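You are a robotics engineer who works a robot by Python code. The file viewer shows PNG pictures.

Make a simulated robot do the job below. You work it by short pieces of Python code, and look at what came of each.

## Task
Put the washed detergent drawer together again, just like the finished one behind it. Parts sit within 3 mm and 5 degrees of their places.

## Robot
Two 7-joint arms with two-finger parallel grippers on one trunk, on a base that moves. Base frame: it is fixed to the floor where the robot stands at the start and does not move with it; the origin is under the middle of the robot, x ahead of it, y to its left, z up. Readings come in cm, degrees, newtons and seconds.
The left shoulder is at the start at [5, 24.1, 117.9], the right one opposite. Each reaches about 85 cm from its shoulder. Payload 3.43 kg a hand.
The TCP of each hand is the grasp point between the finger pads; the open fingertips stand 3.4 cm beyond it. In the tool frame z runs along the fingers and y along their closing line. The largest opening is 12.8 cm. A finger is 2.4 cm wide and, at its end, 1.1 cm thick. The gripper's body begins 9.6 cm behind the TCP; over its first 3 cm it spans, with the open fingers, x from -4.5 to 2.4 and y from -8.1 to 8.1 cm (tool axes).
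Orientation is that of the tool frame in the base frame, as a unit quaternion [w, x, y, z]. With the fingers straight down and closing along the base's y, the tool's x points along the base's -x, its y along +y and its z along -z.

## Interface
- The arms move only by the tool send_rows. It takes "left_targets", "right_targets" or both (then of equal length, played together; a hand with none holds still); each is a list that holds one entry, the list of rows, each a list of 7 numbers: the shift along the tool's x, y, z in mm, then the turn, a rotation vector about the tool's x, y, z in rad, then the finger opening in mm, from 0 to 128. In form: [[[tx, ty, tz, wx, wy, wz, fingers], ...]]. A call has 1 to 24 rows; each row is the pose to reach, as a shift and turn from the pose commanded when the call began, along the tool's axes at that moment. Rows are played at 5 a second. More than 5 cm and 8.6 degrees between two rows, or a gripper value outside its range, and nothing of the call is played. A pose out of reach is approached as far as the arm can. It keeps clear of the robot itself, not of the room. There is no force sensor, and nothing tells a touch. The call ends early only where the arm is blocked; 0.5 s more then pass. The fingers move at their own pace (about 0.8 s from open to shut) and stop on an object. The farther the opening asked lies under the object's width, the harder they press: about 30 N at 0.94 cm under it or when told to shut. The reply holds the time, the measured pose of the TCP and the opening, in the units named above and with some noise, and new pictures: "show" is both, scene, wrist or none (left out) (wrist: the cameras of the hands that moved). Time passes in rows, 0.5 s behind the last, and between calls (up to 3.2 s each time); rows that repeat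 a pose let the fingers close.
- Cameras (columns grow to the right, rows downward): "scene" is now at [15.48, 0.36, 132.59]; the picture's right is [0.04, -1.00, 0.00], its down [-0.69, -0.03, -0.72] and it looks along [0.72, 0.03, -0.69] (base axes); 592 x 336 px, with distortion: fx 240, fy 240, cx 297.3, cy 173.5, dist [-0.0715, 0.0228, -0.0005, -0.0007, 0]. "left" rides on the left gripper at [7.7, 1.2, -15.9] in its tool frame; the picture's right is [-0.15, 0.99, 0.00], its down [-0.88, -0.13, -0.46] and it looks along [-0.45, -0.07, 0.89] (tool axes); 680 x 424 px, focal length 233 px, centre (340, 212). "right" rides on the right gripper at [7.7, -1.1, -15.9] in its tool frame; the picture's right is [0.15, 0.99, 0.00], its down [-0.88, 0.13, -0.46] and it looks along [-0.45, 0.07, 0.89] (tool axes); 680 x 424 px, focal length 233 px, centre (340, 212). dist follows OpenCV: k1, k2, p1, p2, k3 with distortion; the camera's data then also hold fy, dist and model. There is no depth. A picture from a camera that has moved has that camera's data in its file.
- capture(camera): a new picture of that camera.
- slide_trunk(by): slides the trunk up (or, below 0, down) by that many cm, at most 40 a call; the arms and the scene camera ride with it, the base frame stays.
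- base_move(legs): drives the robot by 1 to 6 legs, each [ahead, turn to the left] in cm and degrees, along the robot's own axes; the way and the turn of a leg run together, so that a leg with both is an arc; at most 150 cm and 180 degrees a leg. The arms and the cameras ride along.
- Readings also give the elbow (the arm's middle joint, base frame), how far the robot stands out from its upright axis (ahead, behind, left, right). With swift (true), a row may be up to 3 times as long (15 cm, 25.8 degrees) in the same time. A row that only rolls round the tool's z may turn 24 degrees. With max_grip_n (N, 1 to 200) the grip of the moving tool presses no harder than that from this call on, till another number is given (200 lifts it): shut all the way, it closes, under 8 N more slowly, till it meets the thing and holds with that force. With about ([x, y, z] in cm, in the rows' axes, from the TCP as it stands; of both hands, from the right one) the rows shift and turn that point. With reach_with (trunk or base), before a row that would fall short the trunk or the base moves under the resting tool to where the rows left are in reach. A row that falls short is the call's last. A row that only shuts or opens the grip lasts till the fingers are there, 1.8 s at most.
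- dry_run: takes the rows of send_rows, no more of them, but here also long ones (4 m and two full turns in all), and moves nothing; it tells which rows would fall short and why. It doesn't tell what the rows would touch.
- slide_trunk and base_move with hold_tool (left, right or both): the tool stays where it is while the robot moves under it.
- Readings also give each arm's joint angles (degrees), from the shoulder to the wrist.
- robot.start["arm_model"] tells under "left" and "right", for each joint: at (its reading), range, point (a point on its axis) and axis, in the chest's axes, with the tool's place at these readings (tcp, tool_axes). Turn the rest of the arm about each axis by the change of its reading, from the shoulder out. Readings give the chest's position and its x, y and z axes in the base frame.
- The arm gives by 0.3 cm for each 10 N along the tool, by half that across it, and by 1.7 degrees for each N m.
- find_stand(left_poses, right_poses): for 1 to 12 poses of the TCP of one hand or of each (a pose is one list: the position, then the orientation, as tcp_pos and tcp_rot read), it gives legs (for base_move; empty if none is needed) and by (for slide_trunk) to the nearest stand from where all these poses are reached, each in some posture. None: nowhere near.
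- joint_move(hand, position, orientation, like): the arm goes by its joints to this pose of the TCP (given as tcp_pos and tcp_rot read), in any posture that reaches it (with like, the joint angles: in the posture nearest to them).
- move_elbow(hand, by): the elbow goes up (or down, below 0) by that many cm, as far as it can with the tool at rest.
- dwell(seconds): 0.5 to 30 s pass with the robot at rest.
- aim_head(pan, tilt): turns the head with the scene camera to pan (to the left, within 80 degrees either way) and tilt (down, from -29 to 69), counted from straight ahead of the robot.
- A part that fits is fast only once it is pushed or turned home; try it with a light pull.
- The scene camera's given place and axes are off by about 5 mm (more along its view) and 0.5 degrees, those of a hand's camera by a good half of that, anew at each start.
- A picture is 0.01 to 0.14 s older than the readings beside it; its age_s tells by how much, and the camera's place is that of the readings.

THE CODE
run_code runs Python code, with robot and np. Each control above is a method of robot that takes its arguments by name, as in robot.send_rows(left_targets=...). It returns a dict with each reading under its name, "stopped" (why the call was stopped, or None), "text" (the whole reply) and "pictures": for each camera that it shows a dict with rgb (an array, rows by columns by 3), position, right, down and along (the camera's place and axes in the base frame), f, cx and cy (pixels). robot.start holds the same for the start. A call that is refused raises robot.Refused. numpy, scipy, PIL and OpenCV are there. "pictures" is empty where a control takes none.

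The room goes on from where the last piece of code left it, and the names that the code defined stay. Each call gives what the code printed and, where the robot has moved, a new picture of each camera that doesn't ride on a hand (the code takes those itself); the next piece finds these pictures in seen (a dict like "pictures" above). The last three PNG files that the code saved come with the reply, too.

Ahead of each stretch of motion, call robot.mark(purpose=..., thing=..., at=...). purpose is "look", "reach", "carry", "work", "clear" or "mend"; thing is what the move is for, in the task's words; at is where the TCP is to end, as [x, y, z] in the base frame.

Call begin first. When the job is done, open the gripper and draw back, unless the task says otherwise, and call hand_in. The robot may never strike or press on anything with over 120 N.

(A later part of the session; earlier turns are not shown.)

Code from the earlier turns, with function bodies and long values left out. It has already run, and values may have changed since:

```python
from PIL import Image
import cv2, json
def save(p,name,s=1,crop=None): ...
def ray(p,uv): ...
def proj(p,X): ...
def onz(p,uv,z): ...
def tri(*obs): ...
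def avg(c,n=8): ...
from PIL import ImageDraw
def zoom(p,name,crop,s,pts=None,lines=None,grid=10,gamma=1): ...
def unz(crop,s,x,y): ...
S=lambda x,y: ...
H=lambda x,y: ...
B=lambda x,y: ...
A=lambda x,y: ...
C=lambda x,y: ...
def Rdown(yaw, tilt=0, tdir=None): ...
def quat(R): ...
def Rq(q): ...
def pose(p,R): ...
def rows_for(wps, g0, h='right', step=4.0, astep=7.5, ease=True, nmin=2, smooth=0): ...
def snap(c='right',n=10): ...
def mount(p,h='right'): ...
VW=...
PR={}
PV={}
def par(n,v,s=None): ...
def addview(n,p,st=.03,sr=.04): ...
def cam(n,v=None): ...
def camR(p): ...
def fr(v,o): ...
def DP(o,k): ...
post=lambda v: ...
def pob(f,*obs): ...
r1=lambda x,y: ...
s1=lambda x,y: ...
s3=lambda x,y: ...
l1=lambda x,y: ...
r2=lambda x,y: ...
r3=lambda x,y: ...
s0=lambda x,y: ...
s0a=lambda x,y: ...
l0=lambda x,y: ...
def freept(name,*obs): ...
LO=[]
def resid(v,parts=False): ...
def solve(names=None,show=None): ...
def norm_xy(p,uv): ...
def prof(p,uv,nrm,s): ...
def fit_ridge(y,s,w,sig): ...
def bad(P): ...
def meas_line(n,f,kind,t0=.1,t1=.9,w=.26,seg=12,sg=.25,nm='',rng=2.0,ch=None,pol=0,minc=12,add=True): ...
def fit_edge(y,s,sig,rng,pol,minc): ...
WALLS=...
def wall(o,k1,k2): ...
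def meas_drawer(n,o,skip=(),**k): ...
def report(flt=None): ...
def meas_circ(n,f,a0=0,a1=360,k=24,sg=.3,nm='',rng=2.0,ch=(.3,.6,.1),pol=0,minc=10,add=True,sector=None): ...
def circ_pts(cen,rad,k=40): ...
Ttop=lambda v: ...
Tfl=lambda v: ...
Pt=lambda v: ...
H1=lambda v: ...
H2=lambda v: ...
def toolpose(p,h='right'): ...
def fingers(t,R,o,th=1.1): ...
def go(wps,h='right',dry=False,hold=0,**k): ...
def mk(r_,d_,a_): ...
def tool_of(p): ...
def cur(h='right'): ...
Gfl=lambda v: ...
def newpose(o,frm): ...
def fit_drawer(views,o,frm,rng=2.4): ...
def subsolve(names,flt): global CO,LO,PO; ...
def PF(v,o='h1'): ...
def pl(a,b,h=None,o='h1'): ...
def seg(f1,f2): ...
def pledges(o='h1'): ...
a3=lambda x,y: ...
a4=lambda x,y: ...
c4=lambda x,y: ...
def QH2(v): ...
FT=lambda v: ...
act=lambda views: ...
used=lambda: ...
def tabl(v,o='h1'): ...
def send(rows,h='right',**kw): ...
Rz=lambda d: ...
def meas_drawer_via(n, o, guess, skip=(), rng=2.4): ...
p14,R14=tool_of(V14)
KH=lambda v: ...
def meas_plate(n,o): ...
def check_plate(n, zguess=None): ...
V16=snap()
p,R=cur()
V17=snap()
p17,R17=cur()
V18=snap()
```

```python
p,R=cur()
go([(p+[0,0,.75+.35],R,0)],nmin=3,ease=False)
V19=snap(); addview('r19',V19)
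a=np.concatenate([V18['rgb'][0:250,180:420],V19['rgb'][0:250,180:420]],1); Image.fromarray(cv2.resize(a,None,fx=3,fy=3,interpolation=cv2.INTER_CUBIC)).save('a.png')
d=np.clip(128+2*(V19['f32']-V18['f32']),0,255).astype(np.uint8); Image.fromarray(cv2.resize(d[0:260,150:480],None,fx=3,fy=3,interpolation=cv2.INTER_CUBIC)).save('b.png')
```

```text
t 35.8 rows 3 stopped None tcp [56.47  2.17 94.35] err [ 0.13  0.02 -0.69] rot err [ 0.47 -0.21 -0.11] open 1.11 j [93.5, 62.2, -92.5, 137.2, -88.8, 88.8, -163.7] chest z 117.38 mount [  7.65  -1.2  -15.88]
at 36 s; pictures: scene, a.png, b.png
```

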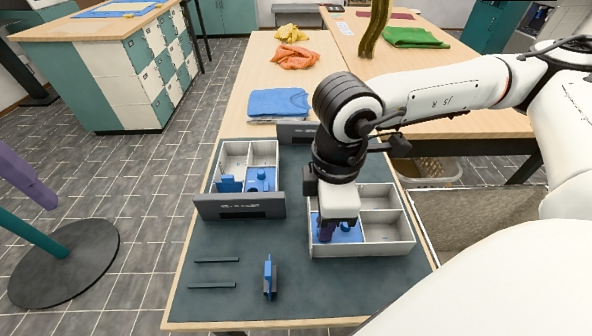

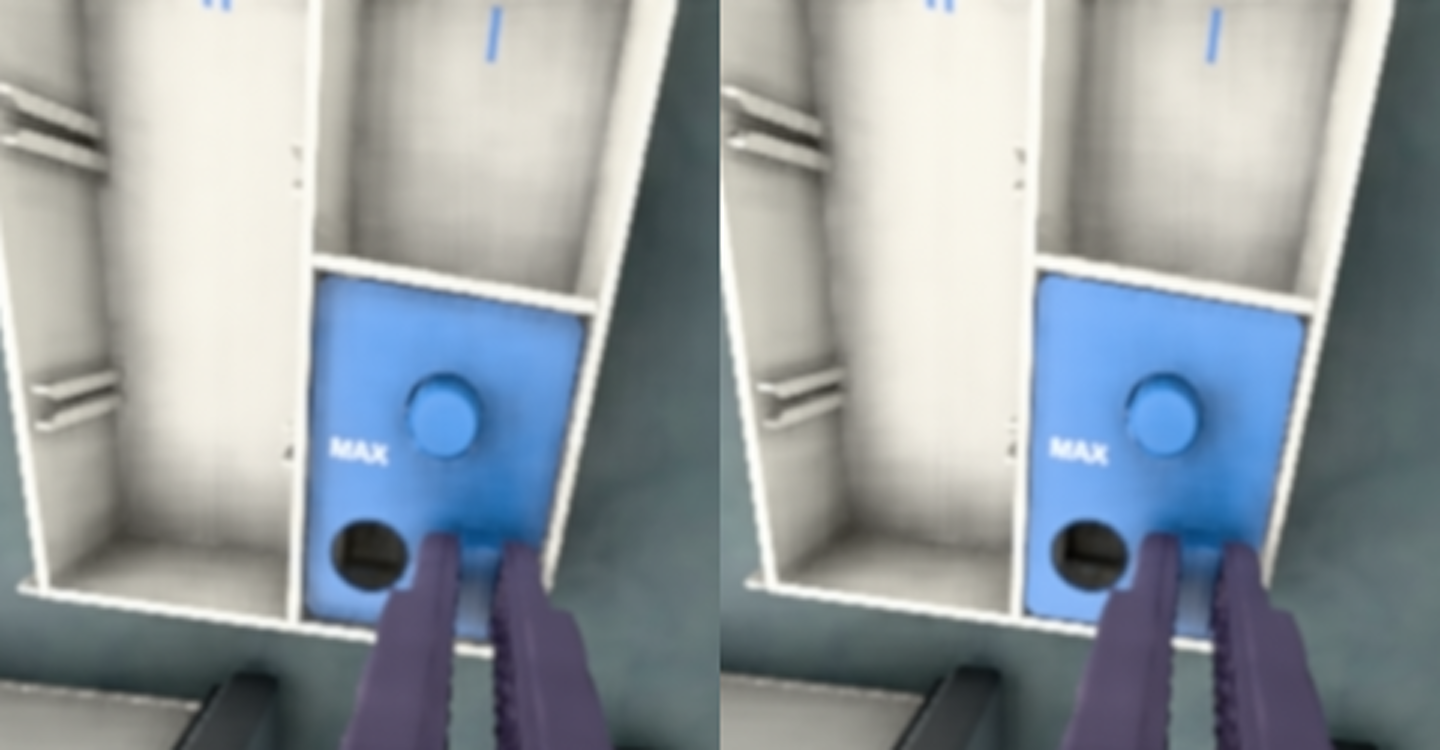

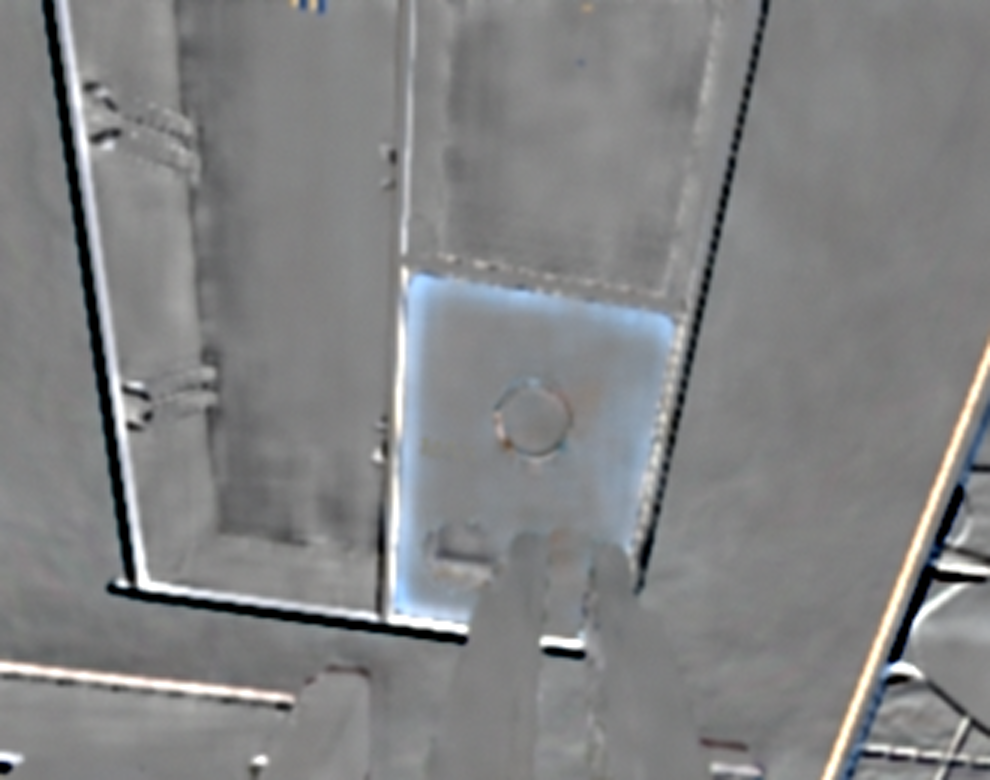

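```python
def fit_drawer_z(n,guess,skip=(),o='TMP',w=.26,free=('x','y','t','z')):
    for k,x in zip('xyt',guess): par(o+k,x)
    keep=PR[n+'_tz']; z0=PV['zr']
    for it in range(3):
        LO[:]=[x for x in LO if not x[4].startswith(o)]
        meas_drawer(n,o,skip=skip,rng=2.4,w=w); subsolve([o+k for k in 'xyt']+(['zr'] if 'z' in free else []),lambda x:x[4].startswith(o))
    report(lambda x:x[4].startswith(o))
    res=[PV[o+k] for k in 'xyt']+[PV['zr']]
    L_=[wall(o,*w_)(PV) for w_ in WALLS]; PV['zr']=z0
    LO[:]=[x for x in LO if not x[4].startswith(o)]
    for k in 'xyt': PV.pop(o+k); PR.pop(o+k)
    return res,L_
import io,contextlib
def quiet(f,*a,**k):
    with contextlib.redirect_stdout(io.StringIO()): return f(*a,**k)
for n in ['r17','r18','r19']:
    res,L_=quiet(fit_drawer_z,n,[62.2,2.62,-110.5]); p,R=tool_of(VW[n]); h=p+R@R14.T@(np.array([PV['Kx'],PV['Ky'],PV['Kz']])-p14)
    print(n,np.array(res),'cover top',h,'depth',res[3]-h[2])
    if n=='r18': zoom(cam(n),'a.png',(180,0,420,240),5,lines=L_)
print('finished depth',PV['zr']-PV['Qz'],'tube over rim',PV['Ftubez']-PV['zr'])
zoom(cam('r11'),'b.png',(300,130,430,230),10)
zoom(cam('r2'),'c.png',(290,20,430,150),9)
```

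```text
r17 [  62.23    2.65 -110.84   90.53] cover top [56.28 -2.46 90.09] depth 0.43869931734153056
r18 [  62.09    2.57 -110.81   90.79] cover top [56.17 -2.53 90.23] depth 0.5514506339733884
r19 [  62.29    2.62 -111.06   90.79] cover top [56.3  -2.48 90.6 ] depth 0.19100193013943567
finished depth 0.5482274588858616 tube over rim 1.151875817843674
at 36 s; pictures: a.png, b.png, c.png
```

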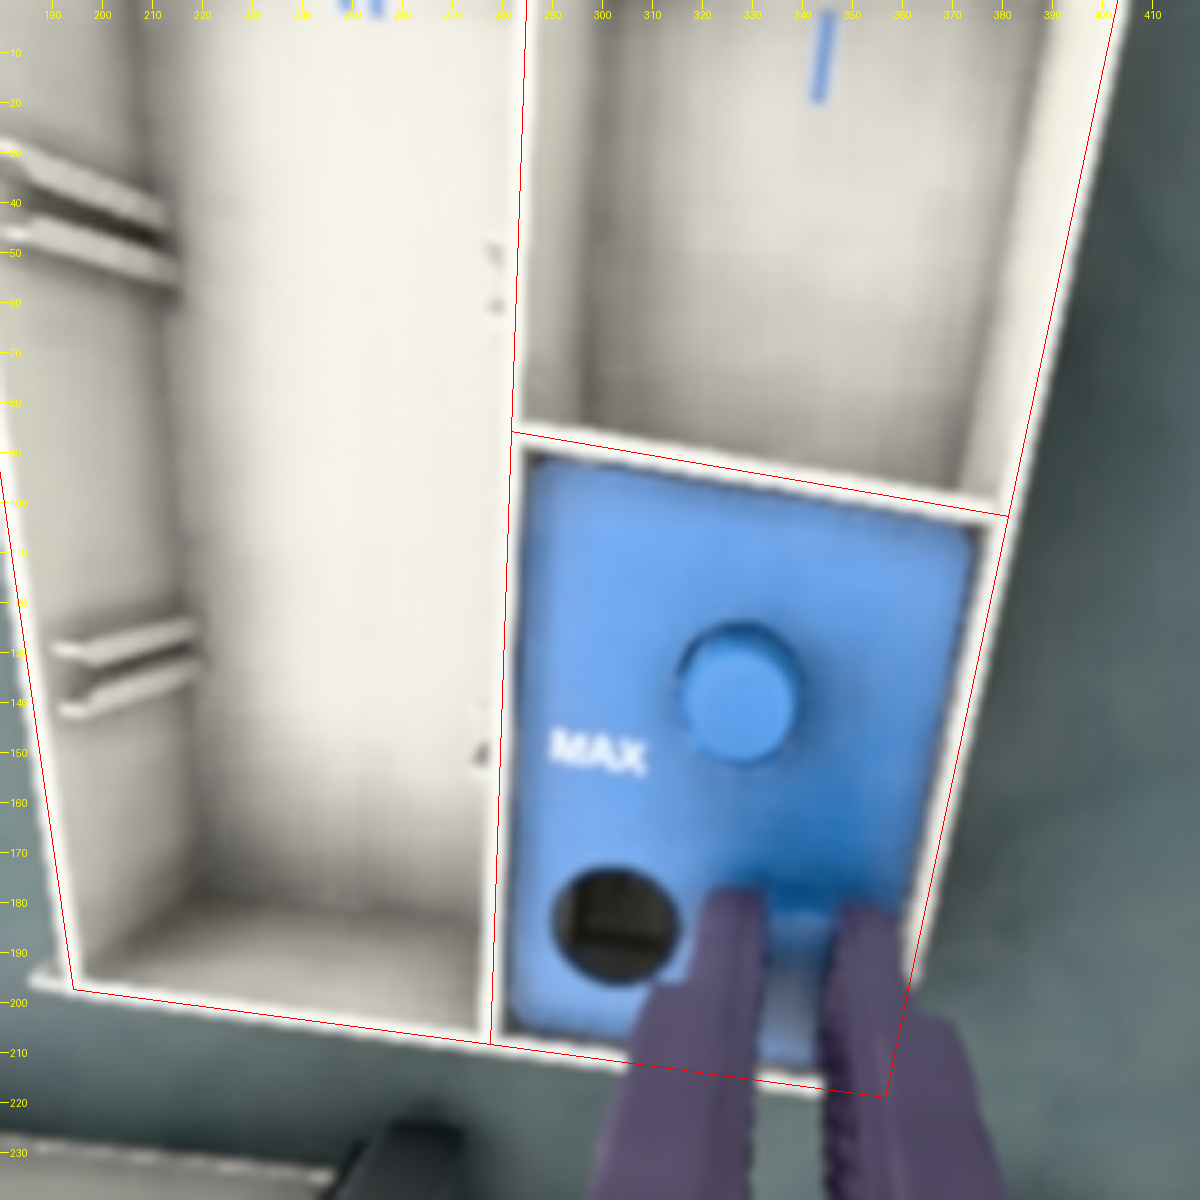

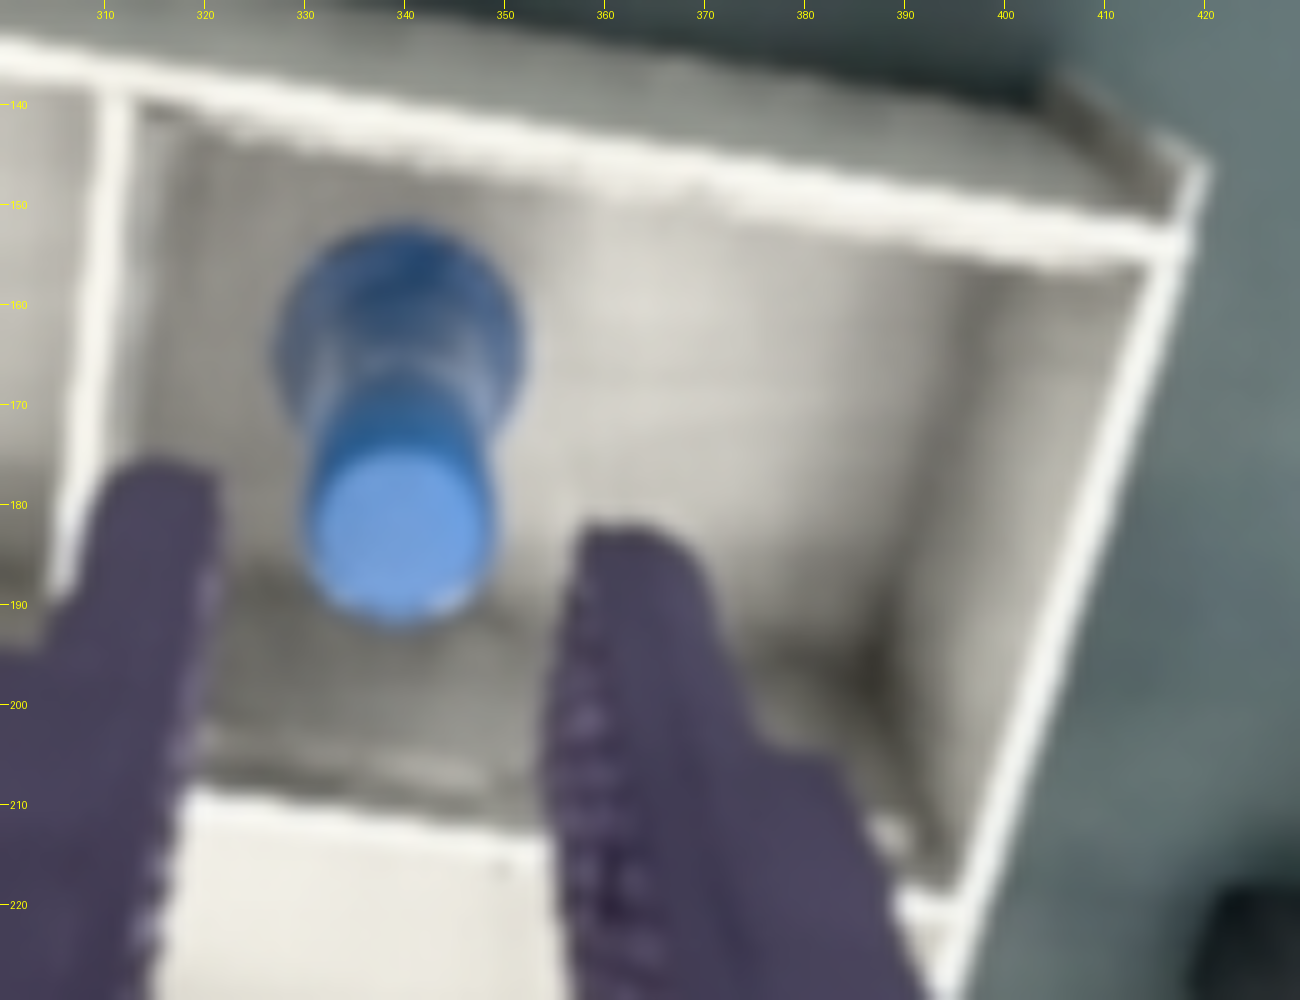

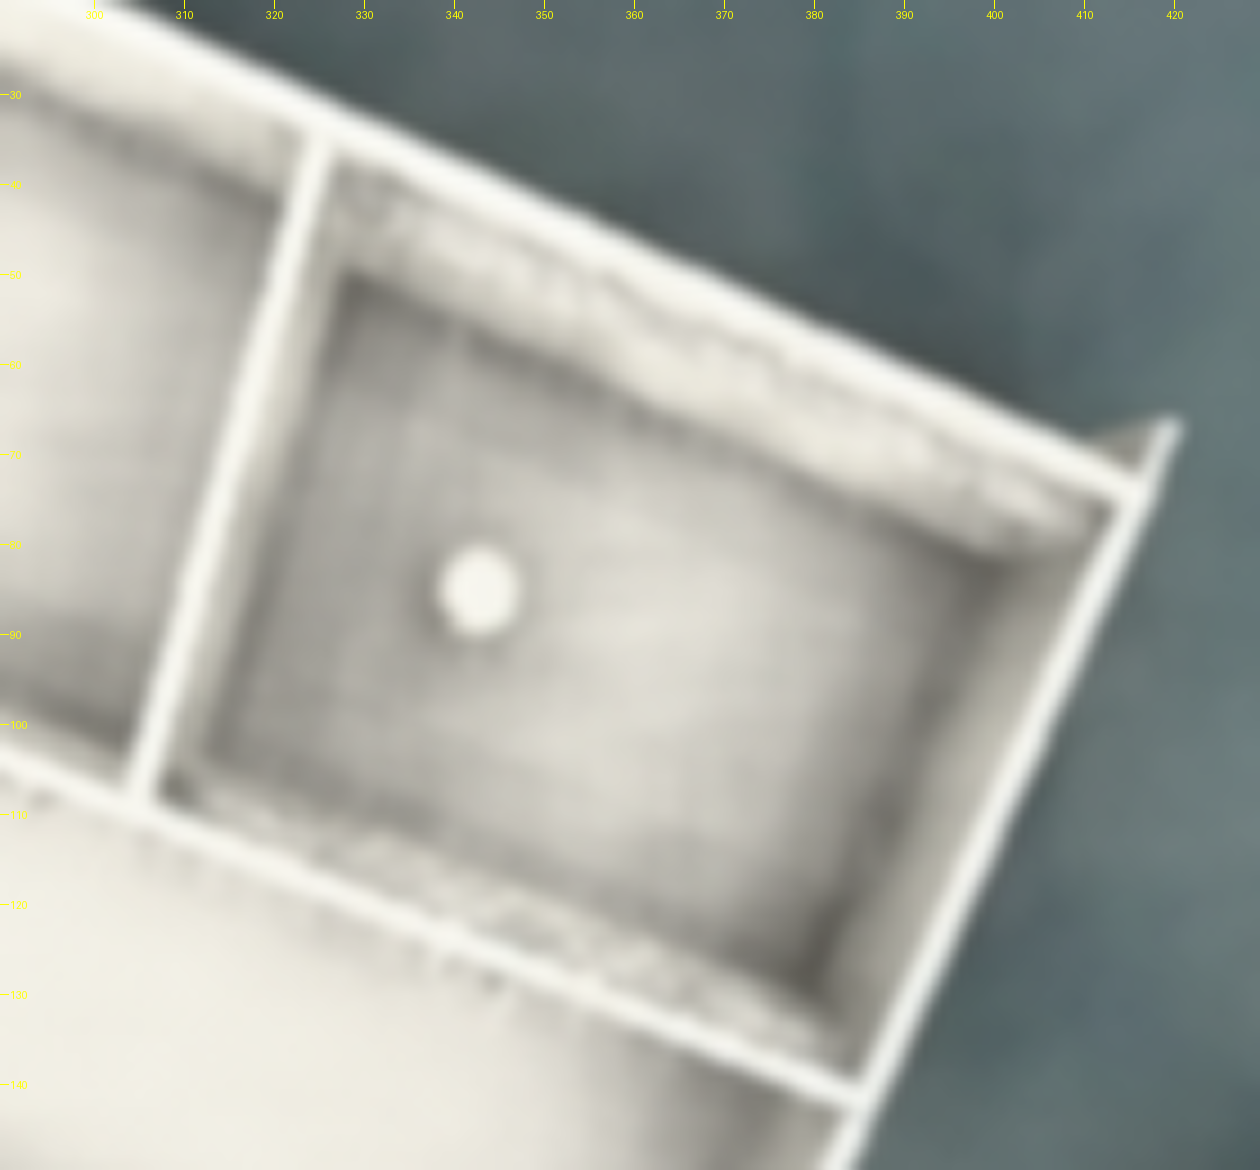

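```python
def multi(views,X,half,s,name,lines=None,gamma=.8,cols=3):
    ims=[]; crops={}
    for n in views:
        c=cam(n); u,v=proj(c,X)[0].round().astype(int); H_,W_=c['rgb'].shape[:2]
        u=int(np.clip(u,half,W_-half)); v=int(np.clip(v,half,H_-half)); cr=(u-half,v-half,u+half,v+half); crops[n]=cr
        zoom(c,'t.tmp.png',cr,s,lines=lines,gamma=gamma); im=Image.open('t.tmp.png').convert('RGB'); ImageDraw.Draw(im).text((30,30),n,fill=(255,0,0)); ims.append(np.array(im))
    import os; os.remove('t.tmp.png')
    while len(ims)%cols: ims.append(ims[0]*0)
    Image.fromarray(np.concatenate([np.concatenate(ims[i:i+cols],1) for i in range(0,len(ims),cols)],0)).save(name); return crops
print(multi(['l1','r2','r11','s3','s0','r1'],[53.5,14.3,89],42,6,'a.png'))
print(multi(['l1','r2','r4','s3','s0','r3'],[77,16.5,90],42,6,'b.png'))
zoom(cam('r19'),'c.png',(170,100,300,215),10)
```

```text
{'l1': (68, 13, 152, 97), 'r2': (457, 14, 541, 98), 'r11': (466, 69, 550, 153), 's3': (227, 234, 311, 318), 's0': (203, 152, 287, 236), 'r1': (352, 101, 436, 185)}
{'l1': (128, 173, 212, 257), 'r2': (427, 201, 511, 285), 'r4': (496, 118, 580, 202), 's3': (188, 142, 272, 226), 's0': (210, 92, 294, 176), 'r3': (549, 11, 633, 95)}
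at 36 s; pictures: a.png, b.png, c.png
```

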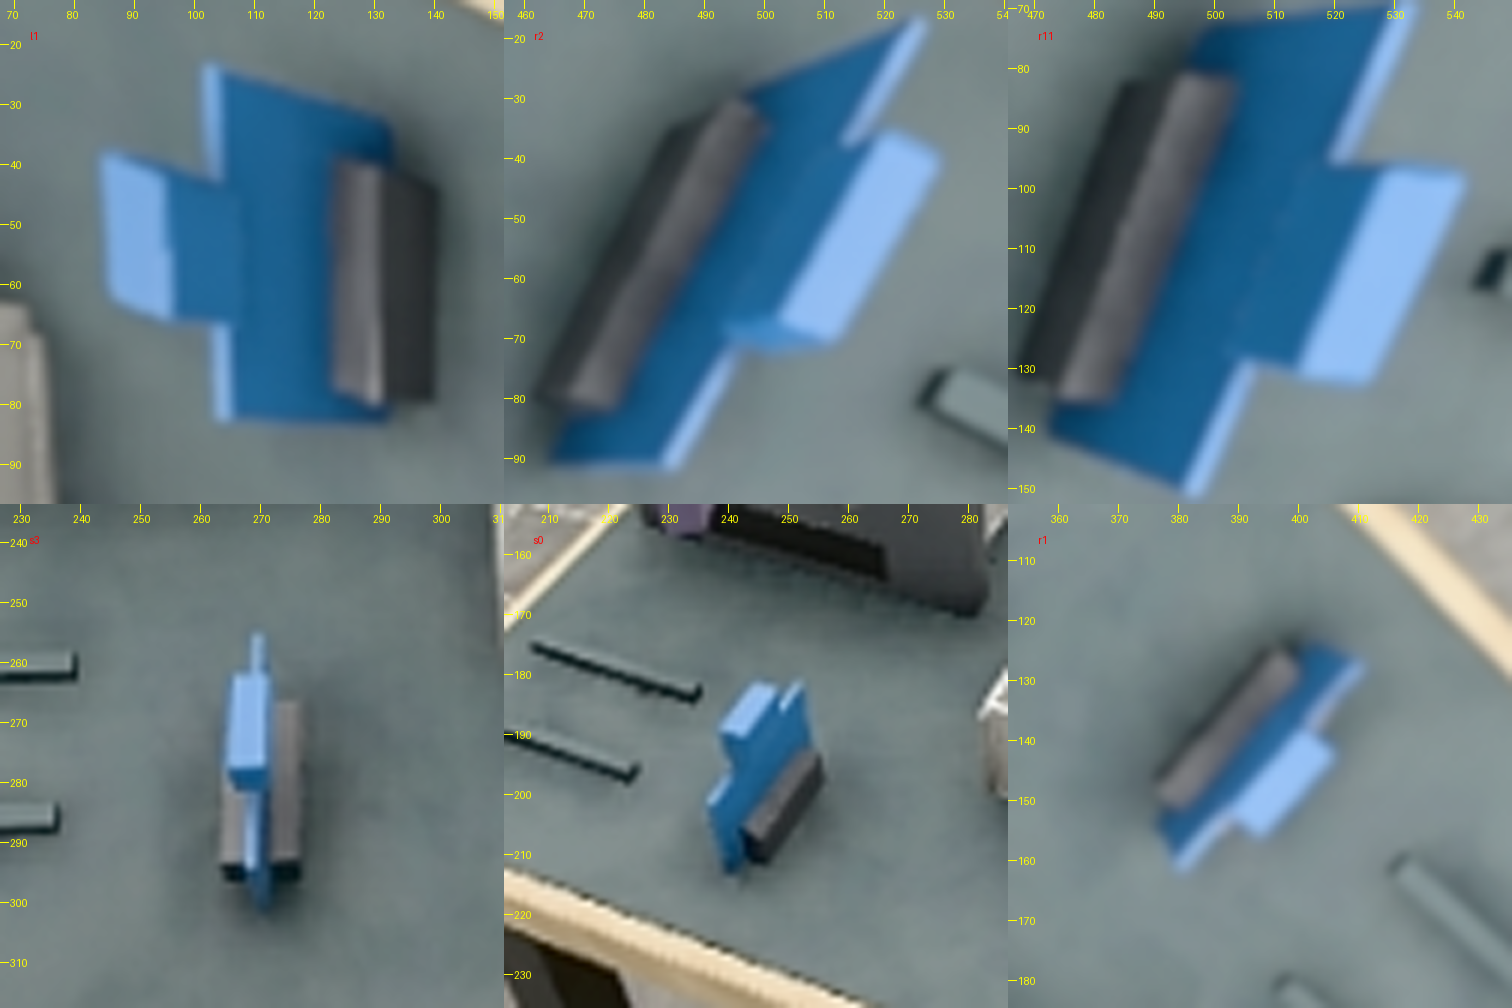

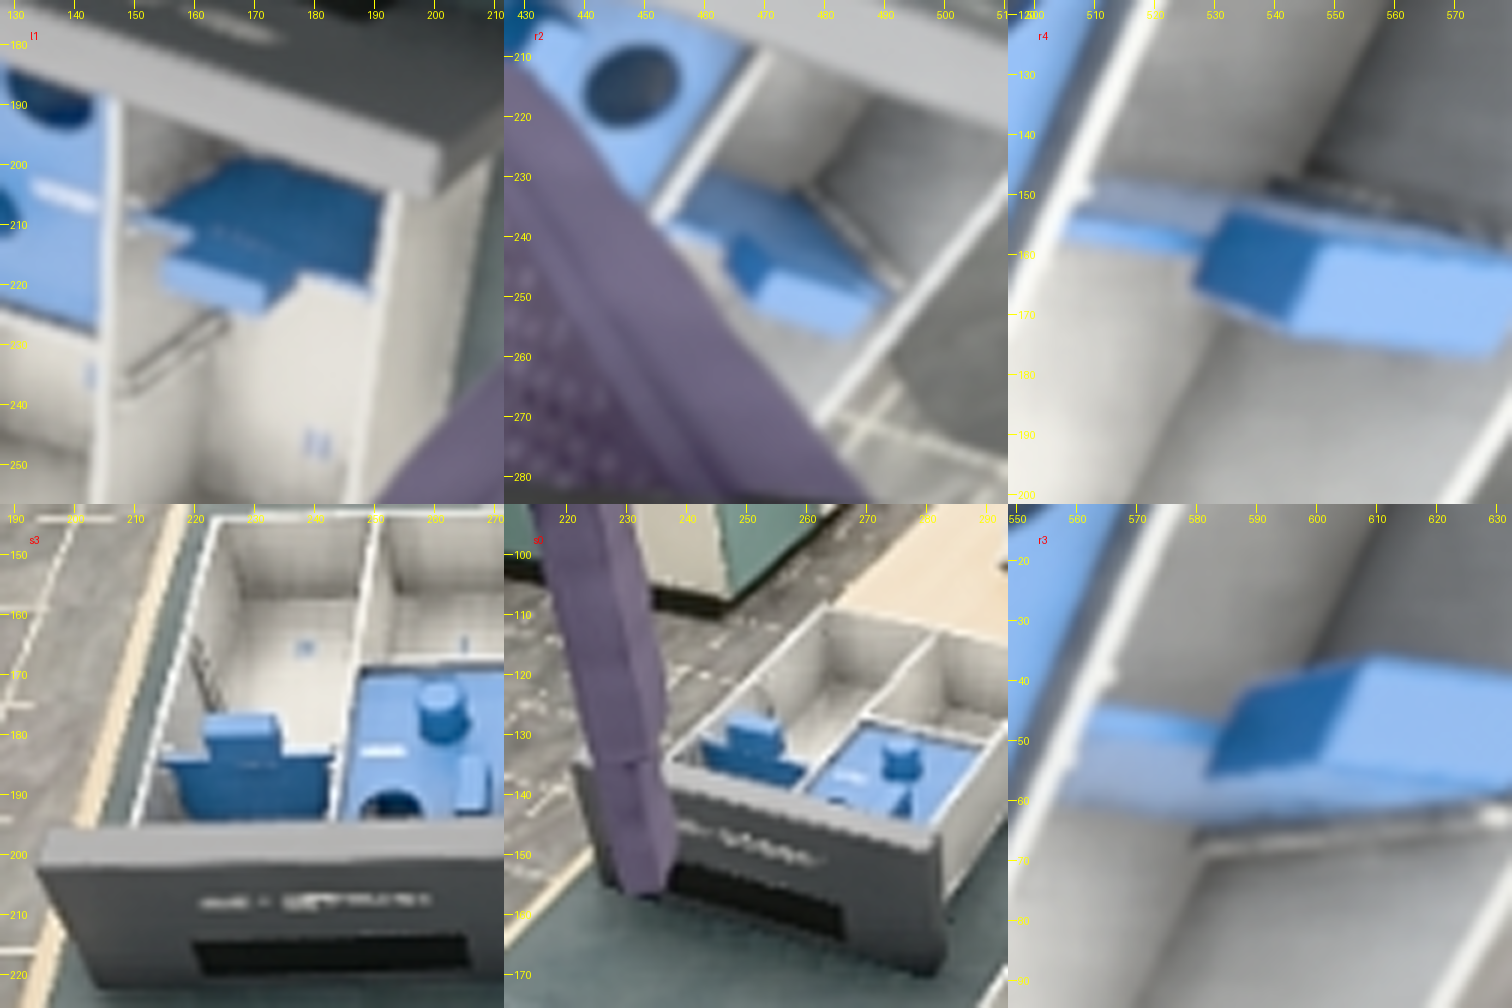

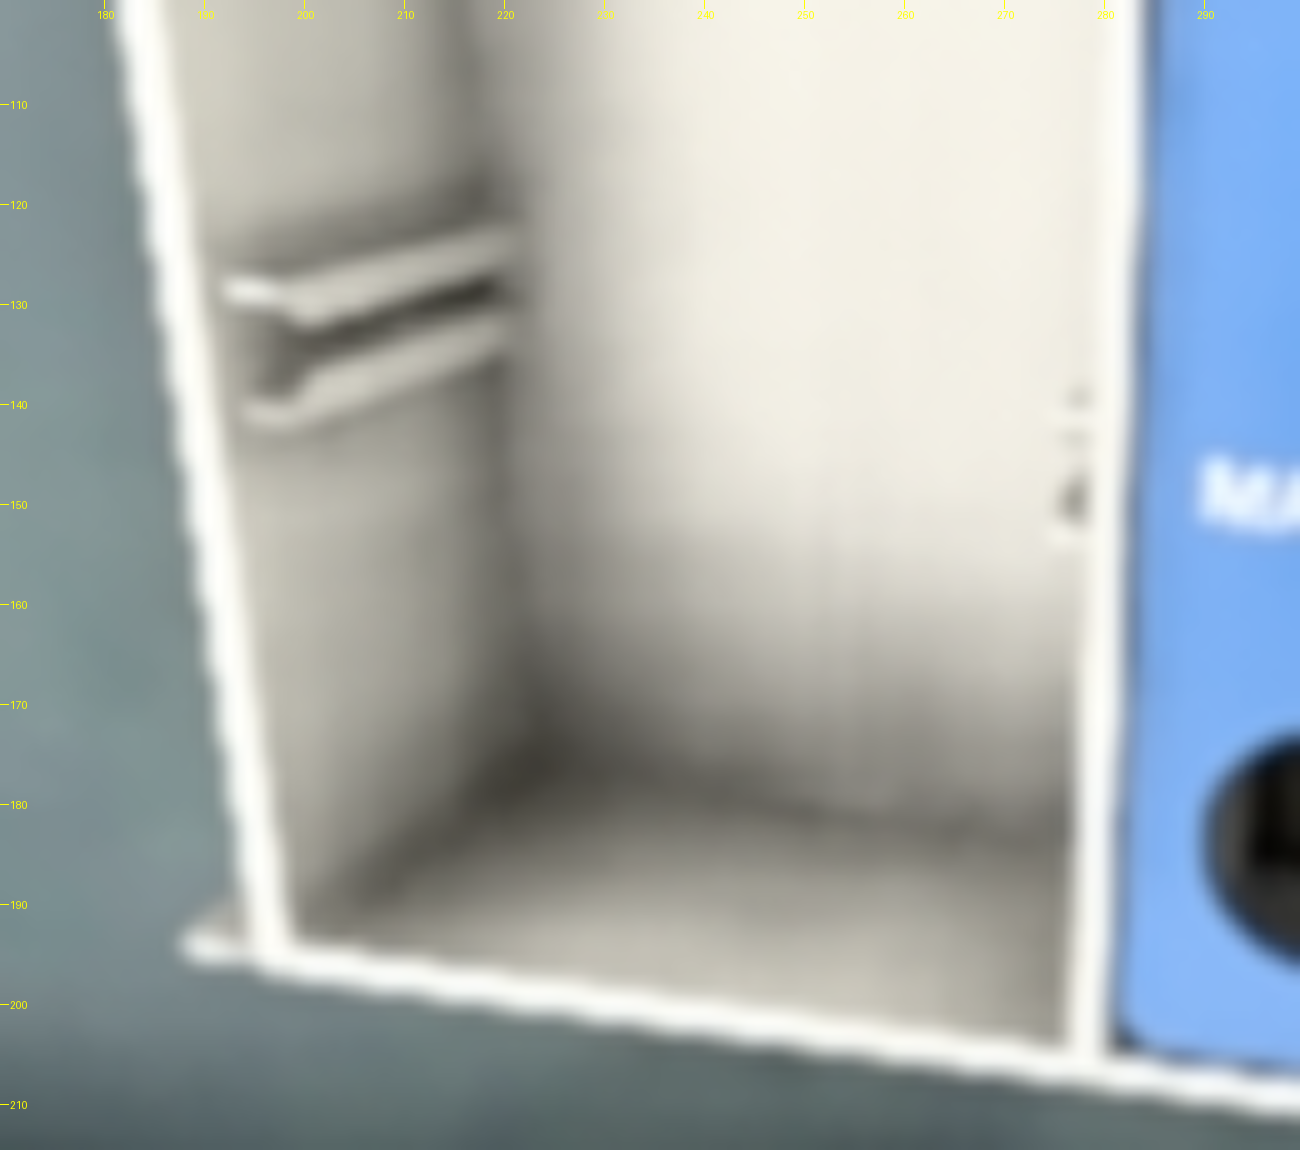

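```python
par('Vx',53.6);par('Vy',14.3);par('Vt',-20);par('Vw',3.45);par('Vh',90.2);par('Vtz',91.8);par('Vtl',1.5);par('Vtw',.55);par('Vb',85.3)
def vp(sa,sb,z,o='V',dz=None):
    # sa: +-1 blade end, +-2 tab end ; sb: 0 centre, +-1 tab side, +-2 blade face
    def f(v):
        a=np.sign(sa)*(v['Vw'] if abs(sa)==1 else v['Vtl']); b=np.sign(sb)*(v['Vtw'] if abs(sb)==1 else .15)
        return fr(v,o)(a,b,v[z]+(v[o+'dz'] if o!='V' else 0))
    return f
def T_(n,cr): return lambda x,y:(n,unz(cr,6,x%504,y%504))
a=T_('l1',(68,13)); b=T_('r2',(457,14)); c=T_('r11',(466,69)); d=T_('s3',(227,234))
pob(vp(-1,0,'Vh'),a(210,65),b(919,19)); pob(vp(1,0,'Vh'),a(225,421),b(672,467),c(1194,495),d(257,634))
pob(vp(-2,-1,'Vtz'),a(102,152),b(888,130),c(1385,166),d(267,766)); pob(vp(-2,1,'Vtz'),a(165,175),b(941,160),c(1467,174),d(229,766))
pob(vp(2,-1,'Vtz'),a(112,298),b(778,322),c(1297,376),d(268,674)); pob(vp(2,1,'Vtz'),a(172,320),b(833,345),c(1370,384),d(234,674))
pob(vp(-1,2,'Vb'),a(391,120)); pob(vp(1,2,'Vb'),a(391,423)); pob(vp(1,-2,'Vb'),b(548,463),c(1047,432))
for n in ['l1','r2','r11','r6','r8']:
    if n=='r8': continue
    for sa in (1,-1): meas_line(n,seg(vp(sa,0,'Vh'),vp(2*sa,0,'Vh')),'ridge',.15,.7,w=.3,seg=8,nm='Vblade',ch=(1,0,0))
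    for sb in (1,-1): meas_line(n,seg(vp(-2,sb,'Vtz'),vp(2,sb,'Vtz')),'edge',.15,.85,seg=8,nm='Vtab',sg=.4)
    for sa in (2,-2): meas_line(n,seg(vp(sa,-1,'Vtz'),vp(sa,1,'Vtz')),'edge',.25,.75,seg=8,nm='Vtab',sg=.4)
# finished one: frame U, a-axis along the drawer's b
X_=fr(PV,'F')(4.7,3.7,0); par('Ux',X_[0]);par('Uy',X_[1]);par('Ut',PV['Ft']+90,.5);par('Udz',.3)
a=T_('l1',(128,173)); b=T_('r2',(427,201)); c=T_('r4',(496,118)); d=T_('s3',(188,142)); e=T_('r3',(549,11))
pob(vp(-2,1,'Vtz','U'),c(1322,243),b(778,270),e(1367,654),a(164,254),d(205,729)); pob(vp(-2,-1,'Vtz','U'),c(1283,330),b(753,305),e(1314,768),a(160,283),d(205,714))
pob(vp(2,-1,'Vtz','U'),c(1484,362),b(848,340),a(261,317),d(277,714)); pob(vp(2,1,'Vtz','U'),b(876,310),a(269,287),d(277,729))
for n in ['r3','r4']: meas_line(n,seg(vp(-1,0,'Vh','U'),vp(-2,0,'Vh','U')),'ridge',.3,.75,w=.3,seg=8,nm='Ublade',ch=(-1,0,1))
solve(act(used()))
report(lambda o:o[4][0] in 'UV')
def divl(v,o='V'):
    g=lambda *a:vp(*a,o)(v)
    return [[g(-2,-1,'Vtz'),g(-2,1,'Vtz'),g(2,1,'Vtz'),g(2,-1,'Vtz'),g(-2,-1,'Vtz')],[g(-1,0,'Vh'),g(1,0,'Vh'),g(1,0,'Vb'),g(-1,0,'Vb'),g(-1,0,'Vh')]]
def loc(o,X):
    t=np.radians(PV[o+'t']); d=np.array(X[:2])-[PV[o+'x'],PV[o+'y']]; return np.array([d@[np.cos(t),np.sin(t)],d@[-np.sin(t),np.cos(t)]])
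print('finished divider in drawer frame',loc('F',[PV['Ux'],PV['Uy']]),'cover',loc('F',[PV['Qx'],PV['Qy']]))
multi(['l1','r2','r11','s3','s0','r1'],[53.5,14.3,89],42,6,'a.png',lines=divl(PV))
multi(['l1','r2','r4','s3','s0','r3'],[77,16.5,90],42,6,'b.png',lines=divl(PV,'U'))
res,_=quiet(fit_drawer_z,'r19',[62.25,2.62,-110.9],free=()); print(res)
for k,x in zip('xyt',res): par('E19'+k,x)
for q in [(243,290),(268,412),(497,283),(215,283),(245,410),(1070,535),(1070,415)]:
    for z in ([90.5] if q[0]!=497 else [85.7]): print(q,loc('E19',onz(cam('r19'),unz((170,100),10,*q),z)))
```

```text
rms 0.9659831093408707
scene_tx=0.21±0.11  scene_rx=0.30±0.10  scene_ty=-0.45±0.17  scene_ry=-0.07±0.10  scene_tz=0.55±0.16  scene_rz=0.12±0.09  left_tx=-0.27±0.11  left_rx=-0.20±0.09  left_ty=0.16±0.15  left_ry=-0.19±0.12  left_tz=0.19±0.19  left_rz=0.09±0.11  right_tx=0.24±0.05  right_rx=0.07±0.05  right_ty=-0.05±0.10  right_ry=-0.07±0.05  right_tz=-0.23±0.18  right_rz=-0.24±0.08  Ex=62.22±0.05  Ey=2.51±0.05  Et=-110.34±0.09  Fx=70.64±0.06  Fy=15.01±0.06  Ft=-19.58±0.10  L=19.78±0.03  W=14.79±0.02  mb=-0.02±0.00  ca=10.03±0.02  zr=90.71±0.20  z0=85.40±100.00  pa=6.87±0.02  pb=-3.78±0.02  pz=88.92±0.21  h1x=71.64±0.05  h1y=-19.01±0.06  h1z=85.53±0.21  h2x=74.98±0.06  h2y=-22.41±0.06  h2z=85.54±0.25  Fh2x=72.24±0.13  Fh2y=12.22±0.11  Fh2z=90.09±0.25  Ftubex=75.81±0.07  Ftubey=9.18±0.07  Ftubez=91.86±0.22  Tx=76.45±0.06  Ty=-0.11±0.05  Tz=91.35±0.21  Tr=0.90±0.02  Tfr=1.49±0.01  Tfz=85.56±0.21  pr=0.46±0.01  h1r=1.02±0.01  h2r=1.15±0.01  Gx=56.10±0.05  Gy=-2.89±0.05  Gdz=5.69±0.05  Pt=155.55±0.16  Pf=-6.64±0.02  Pr=2.94±0.01  Pb0=-3.30±0.01  Pb1=3.57±0.01  ta0=-5.82±0.04  ta1=-3.13±0.04  tb0=-1.98±0.04  tb1=-0.92±0.06  th=1.63±0.08  Qx=75.87±0.07  Qy=9.10±0.07  Qt=-19.59±0.42  Qz=90.16±0.21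  E11x=62.23±0.05  E11y=2.68±0.05  E11t=-110.77±0.11  Kx=56.52±0.05  Ky=-2.24±0.05  Kt=-110.86±0.20  Kz=92.97±0.21  Vx=53.59±0.06  Vy=14.21±0.06  Vt=-19.23±0.33  Vw=3.43±0.03  Vh=89.89±0.21  Vtz=91.74±0.20  Vtl=1.35±0.01  Vtw=0.57±0.01  Vb=85.37±0.23  Ux=76.99±0.07  Uy=16.64±0.08  Ut=70.29±0.46  Udz=0.41±0.05
l1 Vblade:-0.05/0.00(1) Vblade:+0.04/0.00(1) Vtab:-0.21/0.31(2) Vtab:+0.06/0.01(2) Vtab:+0.13/0.00(1) Vtab:+0.20/0.00(1)
r2 Vblade:-0.28/0.00(1) Vtab:+0.01/0.01(3) Vtab:+0.00/0.04(3) Vtab:-0.07/0.00(1)
r11 Vtab:-0.02/0.13(3) Vtab:+0.10/0.02(2) Vtab:-0.01/0.00(1)
r6 Vtab:-0.08/0.03(3) Vtab:-0.03/0.04(3) Vtab:+0.01/0.00(1)
finished divider in drawer frame [5.44 3.67] cover [ 6.91 -3.81]
[62.340954021845555, 2.657266939700059, -111.13255582718344, 90.70914406471998]
(243, 290) [5.94 6.99]
(268, 412) [4.98 6.91]
(497, 283) [5.3  7.18]
(215, 283) [5.96 7.21]
(245, 410) [4.97 7.1 ]
(1070, 535) [4.99 0.32]
(1070, 415) [5.99 0.36]
at 36 s; pictures: a.png, b.png
```

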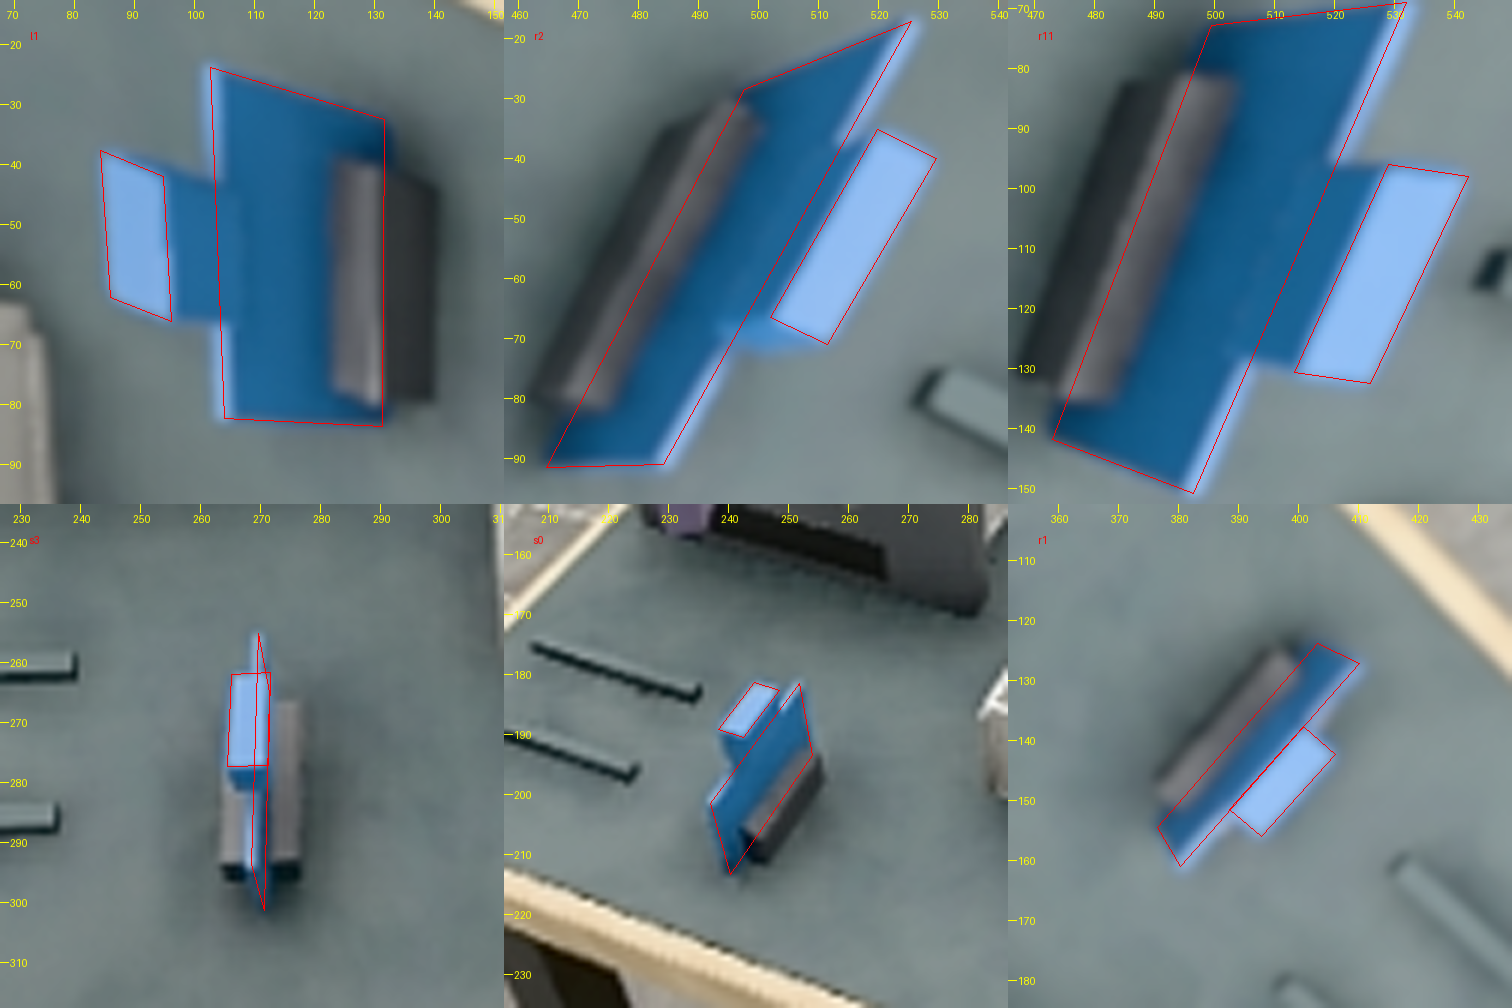

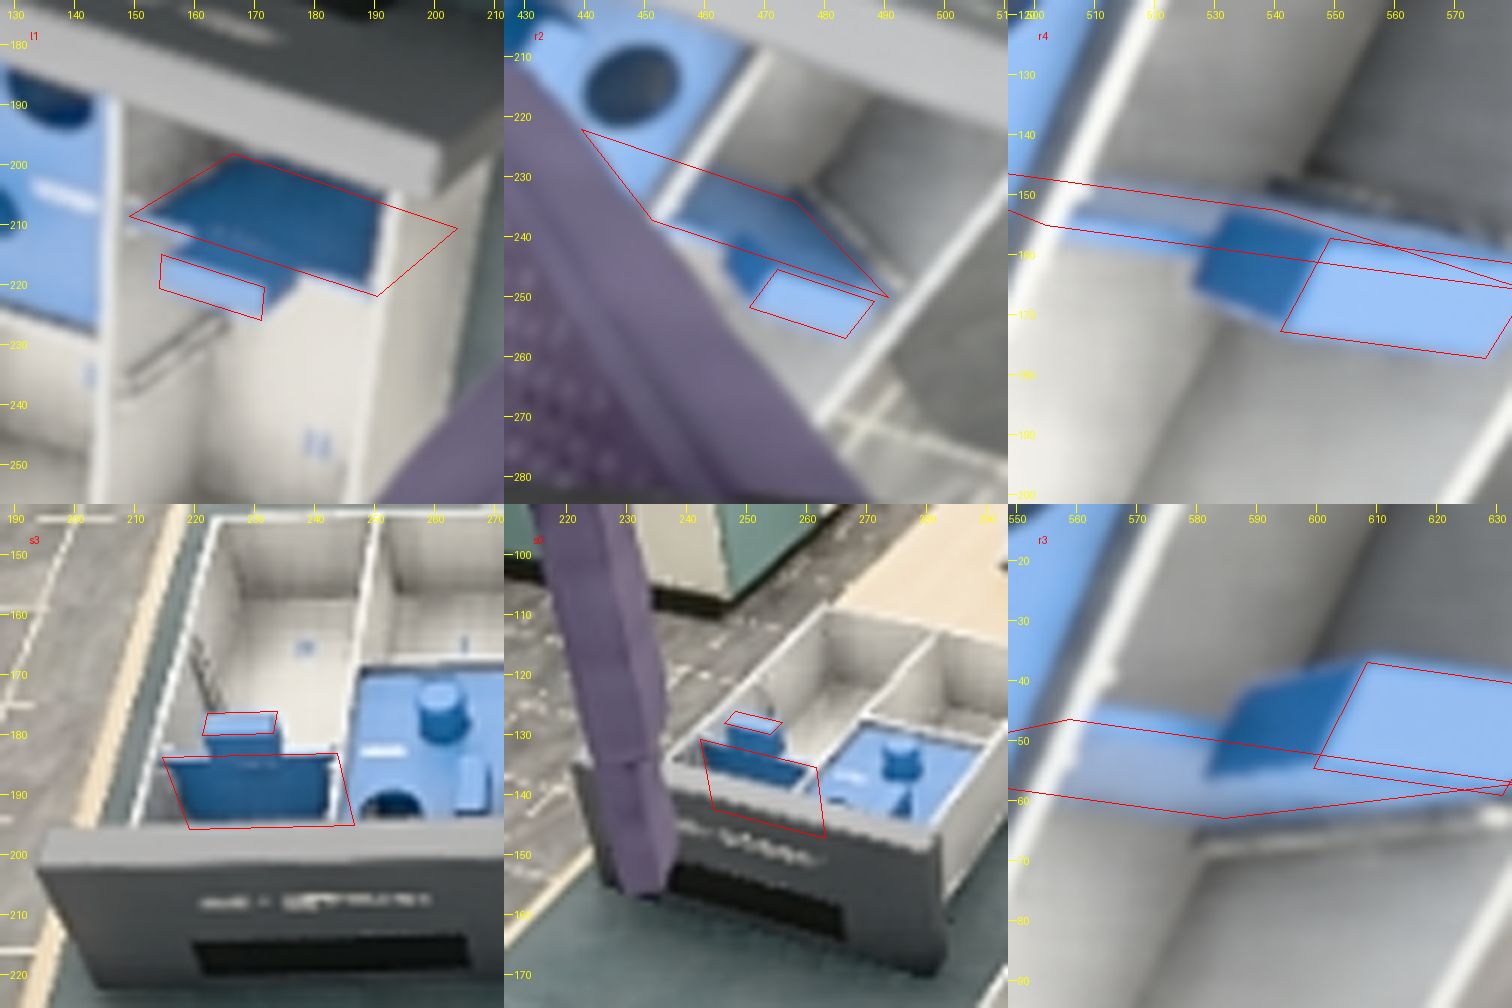

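```python
p,R=cur()
robot.mark(purpose='work',thing='cover plate',at=[p[0],p[1],93.95])
rows=rows_for([(p+[-.04,0,-.65],R,0)],0,nmin=3,ease=False)
send(rows)
V20=snap(); addview('r20',V20)
res,_=quiet(fit_drawer_z,'r20',[62.25,2.62,-110.9]); p,R=tool_of(V20); h=p+R@R14.T@(np.array([PV['Kx'],PV['Ky'],PV['Kz']])-p14); print(res,'depth',res[3]-h[2])
RV=Rdown(PV['Vt']); gV=np.array([PV['Vx'],PV['Vy'],PV['Vtz']-1.55+3.4])
if res[3]-h[2]>.42:
    robot.mark(purpose='clear',thing='cover plate',at=[p[0],p[1],97.2])
    send([[0,0,0,0,0,0,16]])
    p,R=cur()
    go([(p+[0,0,3.4],R,16)],step=2)
    V21=snap(); addview('r21',V21)
    zoom(cam('r21'),'a.png',(200,30,420,240),5)
```

```text
t 36.6 rows 3 stopped None tcp [56.35  2.29 93.76] open 1.11 j [92.8, 61.8, -93.0, 136.9, -89.6, 88.7, -163.5] chest z 117.41
[62.135312299392055, 2.7417269828796593, -110.84034686025241, 90.5858016798573] depth 0.5568802044804357
t 37.4 rows 1 stopped None tcp [56.38  2.08 93.59] open 1.55 j [92.5, 62.1, -93.1, 137.2, -90.2, 88.1, -163.4] chest z 117.38
t 38.3 rows 3 stopped None tcp [56.44  2.06 97.01] err [ 0.06 -0.03  0.02] rot err [0.11 0.05 0.1 ] open 1.59 j [96.3, 62.2, -89.2, 136.9, -83.6, 91.8, -163.8] chest z 117.39 mount [  7.65  -1.2  -15.88]
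at 38 s; pictures: scene, a.png
```

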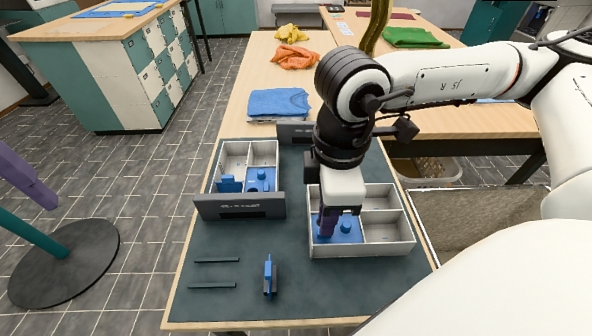

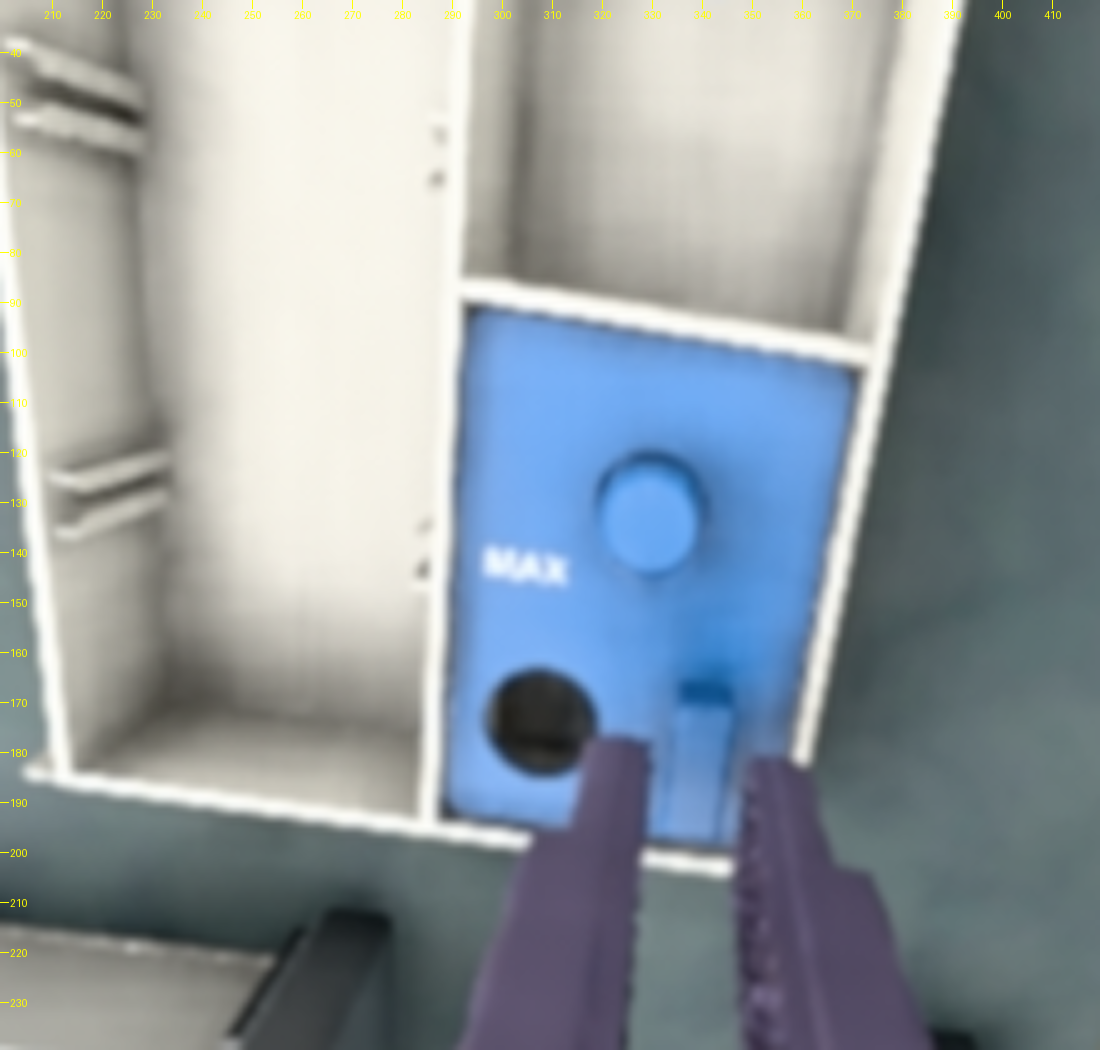

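```python
wps=[(gV+[0,0,3.6],Rz(3)@RV,30),(gV+[0,0,2.1],RV,30)]
go(wps,dry=True,step=3,astep=8)
robot.mark(purpose='reach',thing='divider',at=list(gV))
go(wps,step=3,astep=8,smooth=.5)
V22=snap(); addview('r22',V22)
zoom(cam('r22'),'a.png',(270,110,410,250),8,lines=divl(PV))
zoom(cam('r22'),'b.png',(0,0,680,290),2,grid=20)
```

```text
13 every row is in reach
t 41.9 rows 13 stopped None tcp [53.62 14.33 95.64] err [ 0.03  0.12 -0.05] rot err [ 0.04  0.15 -0.17] open 2.99 j [98.5, 33.7, -93.8, 129.7, -83.9, 86.1, -53.9] chest z 117.19 mount [  7.65  -1.2  -15.88]
at 42 s; pictures: scene, a.png, b.png
```

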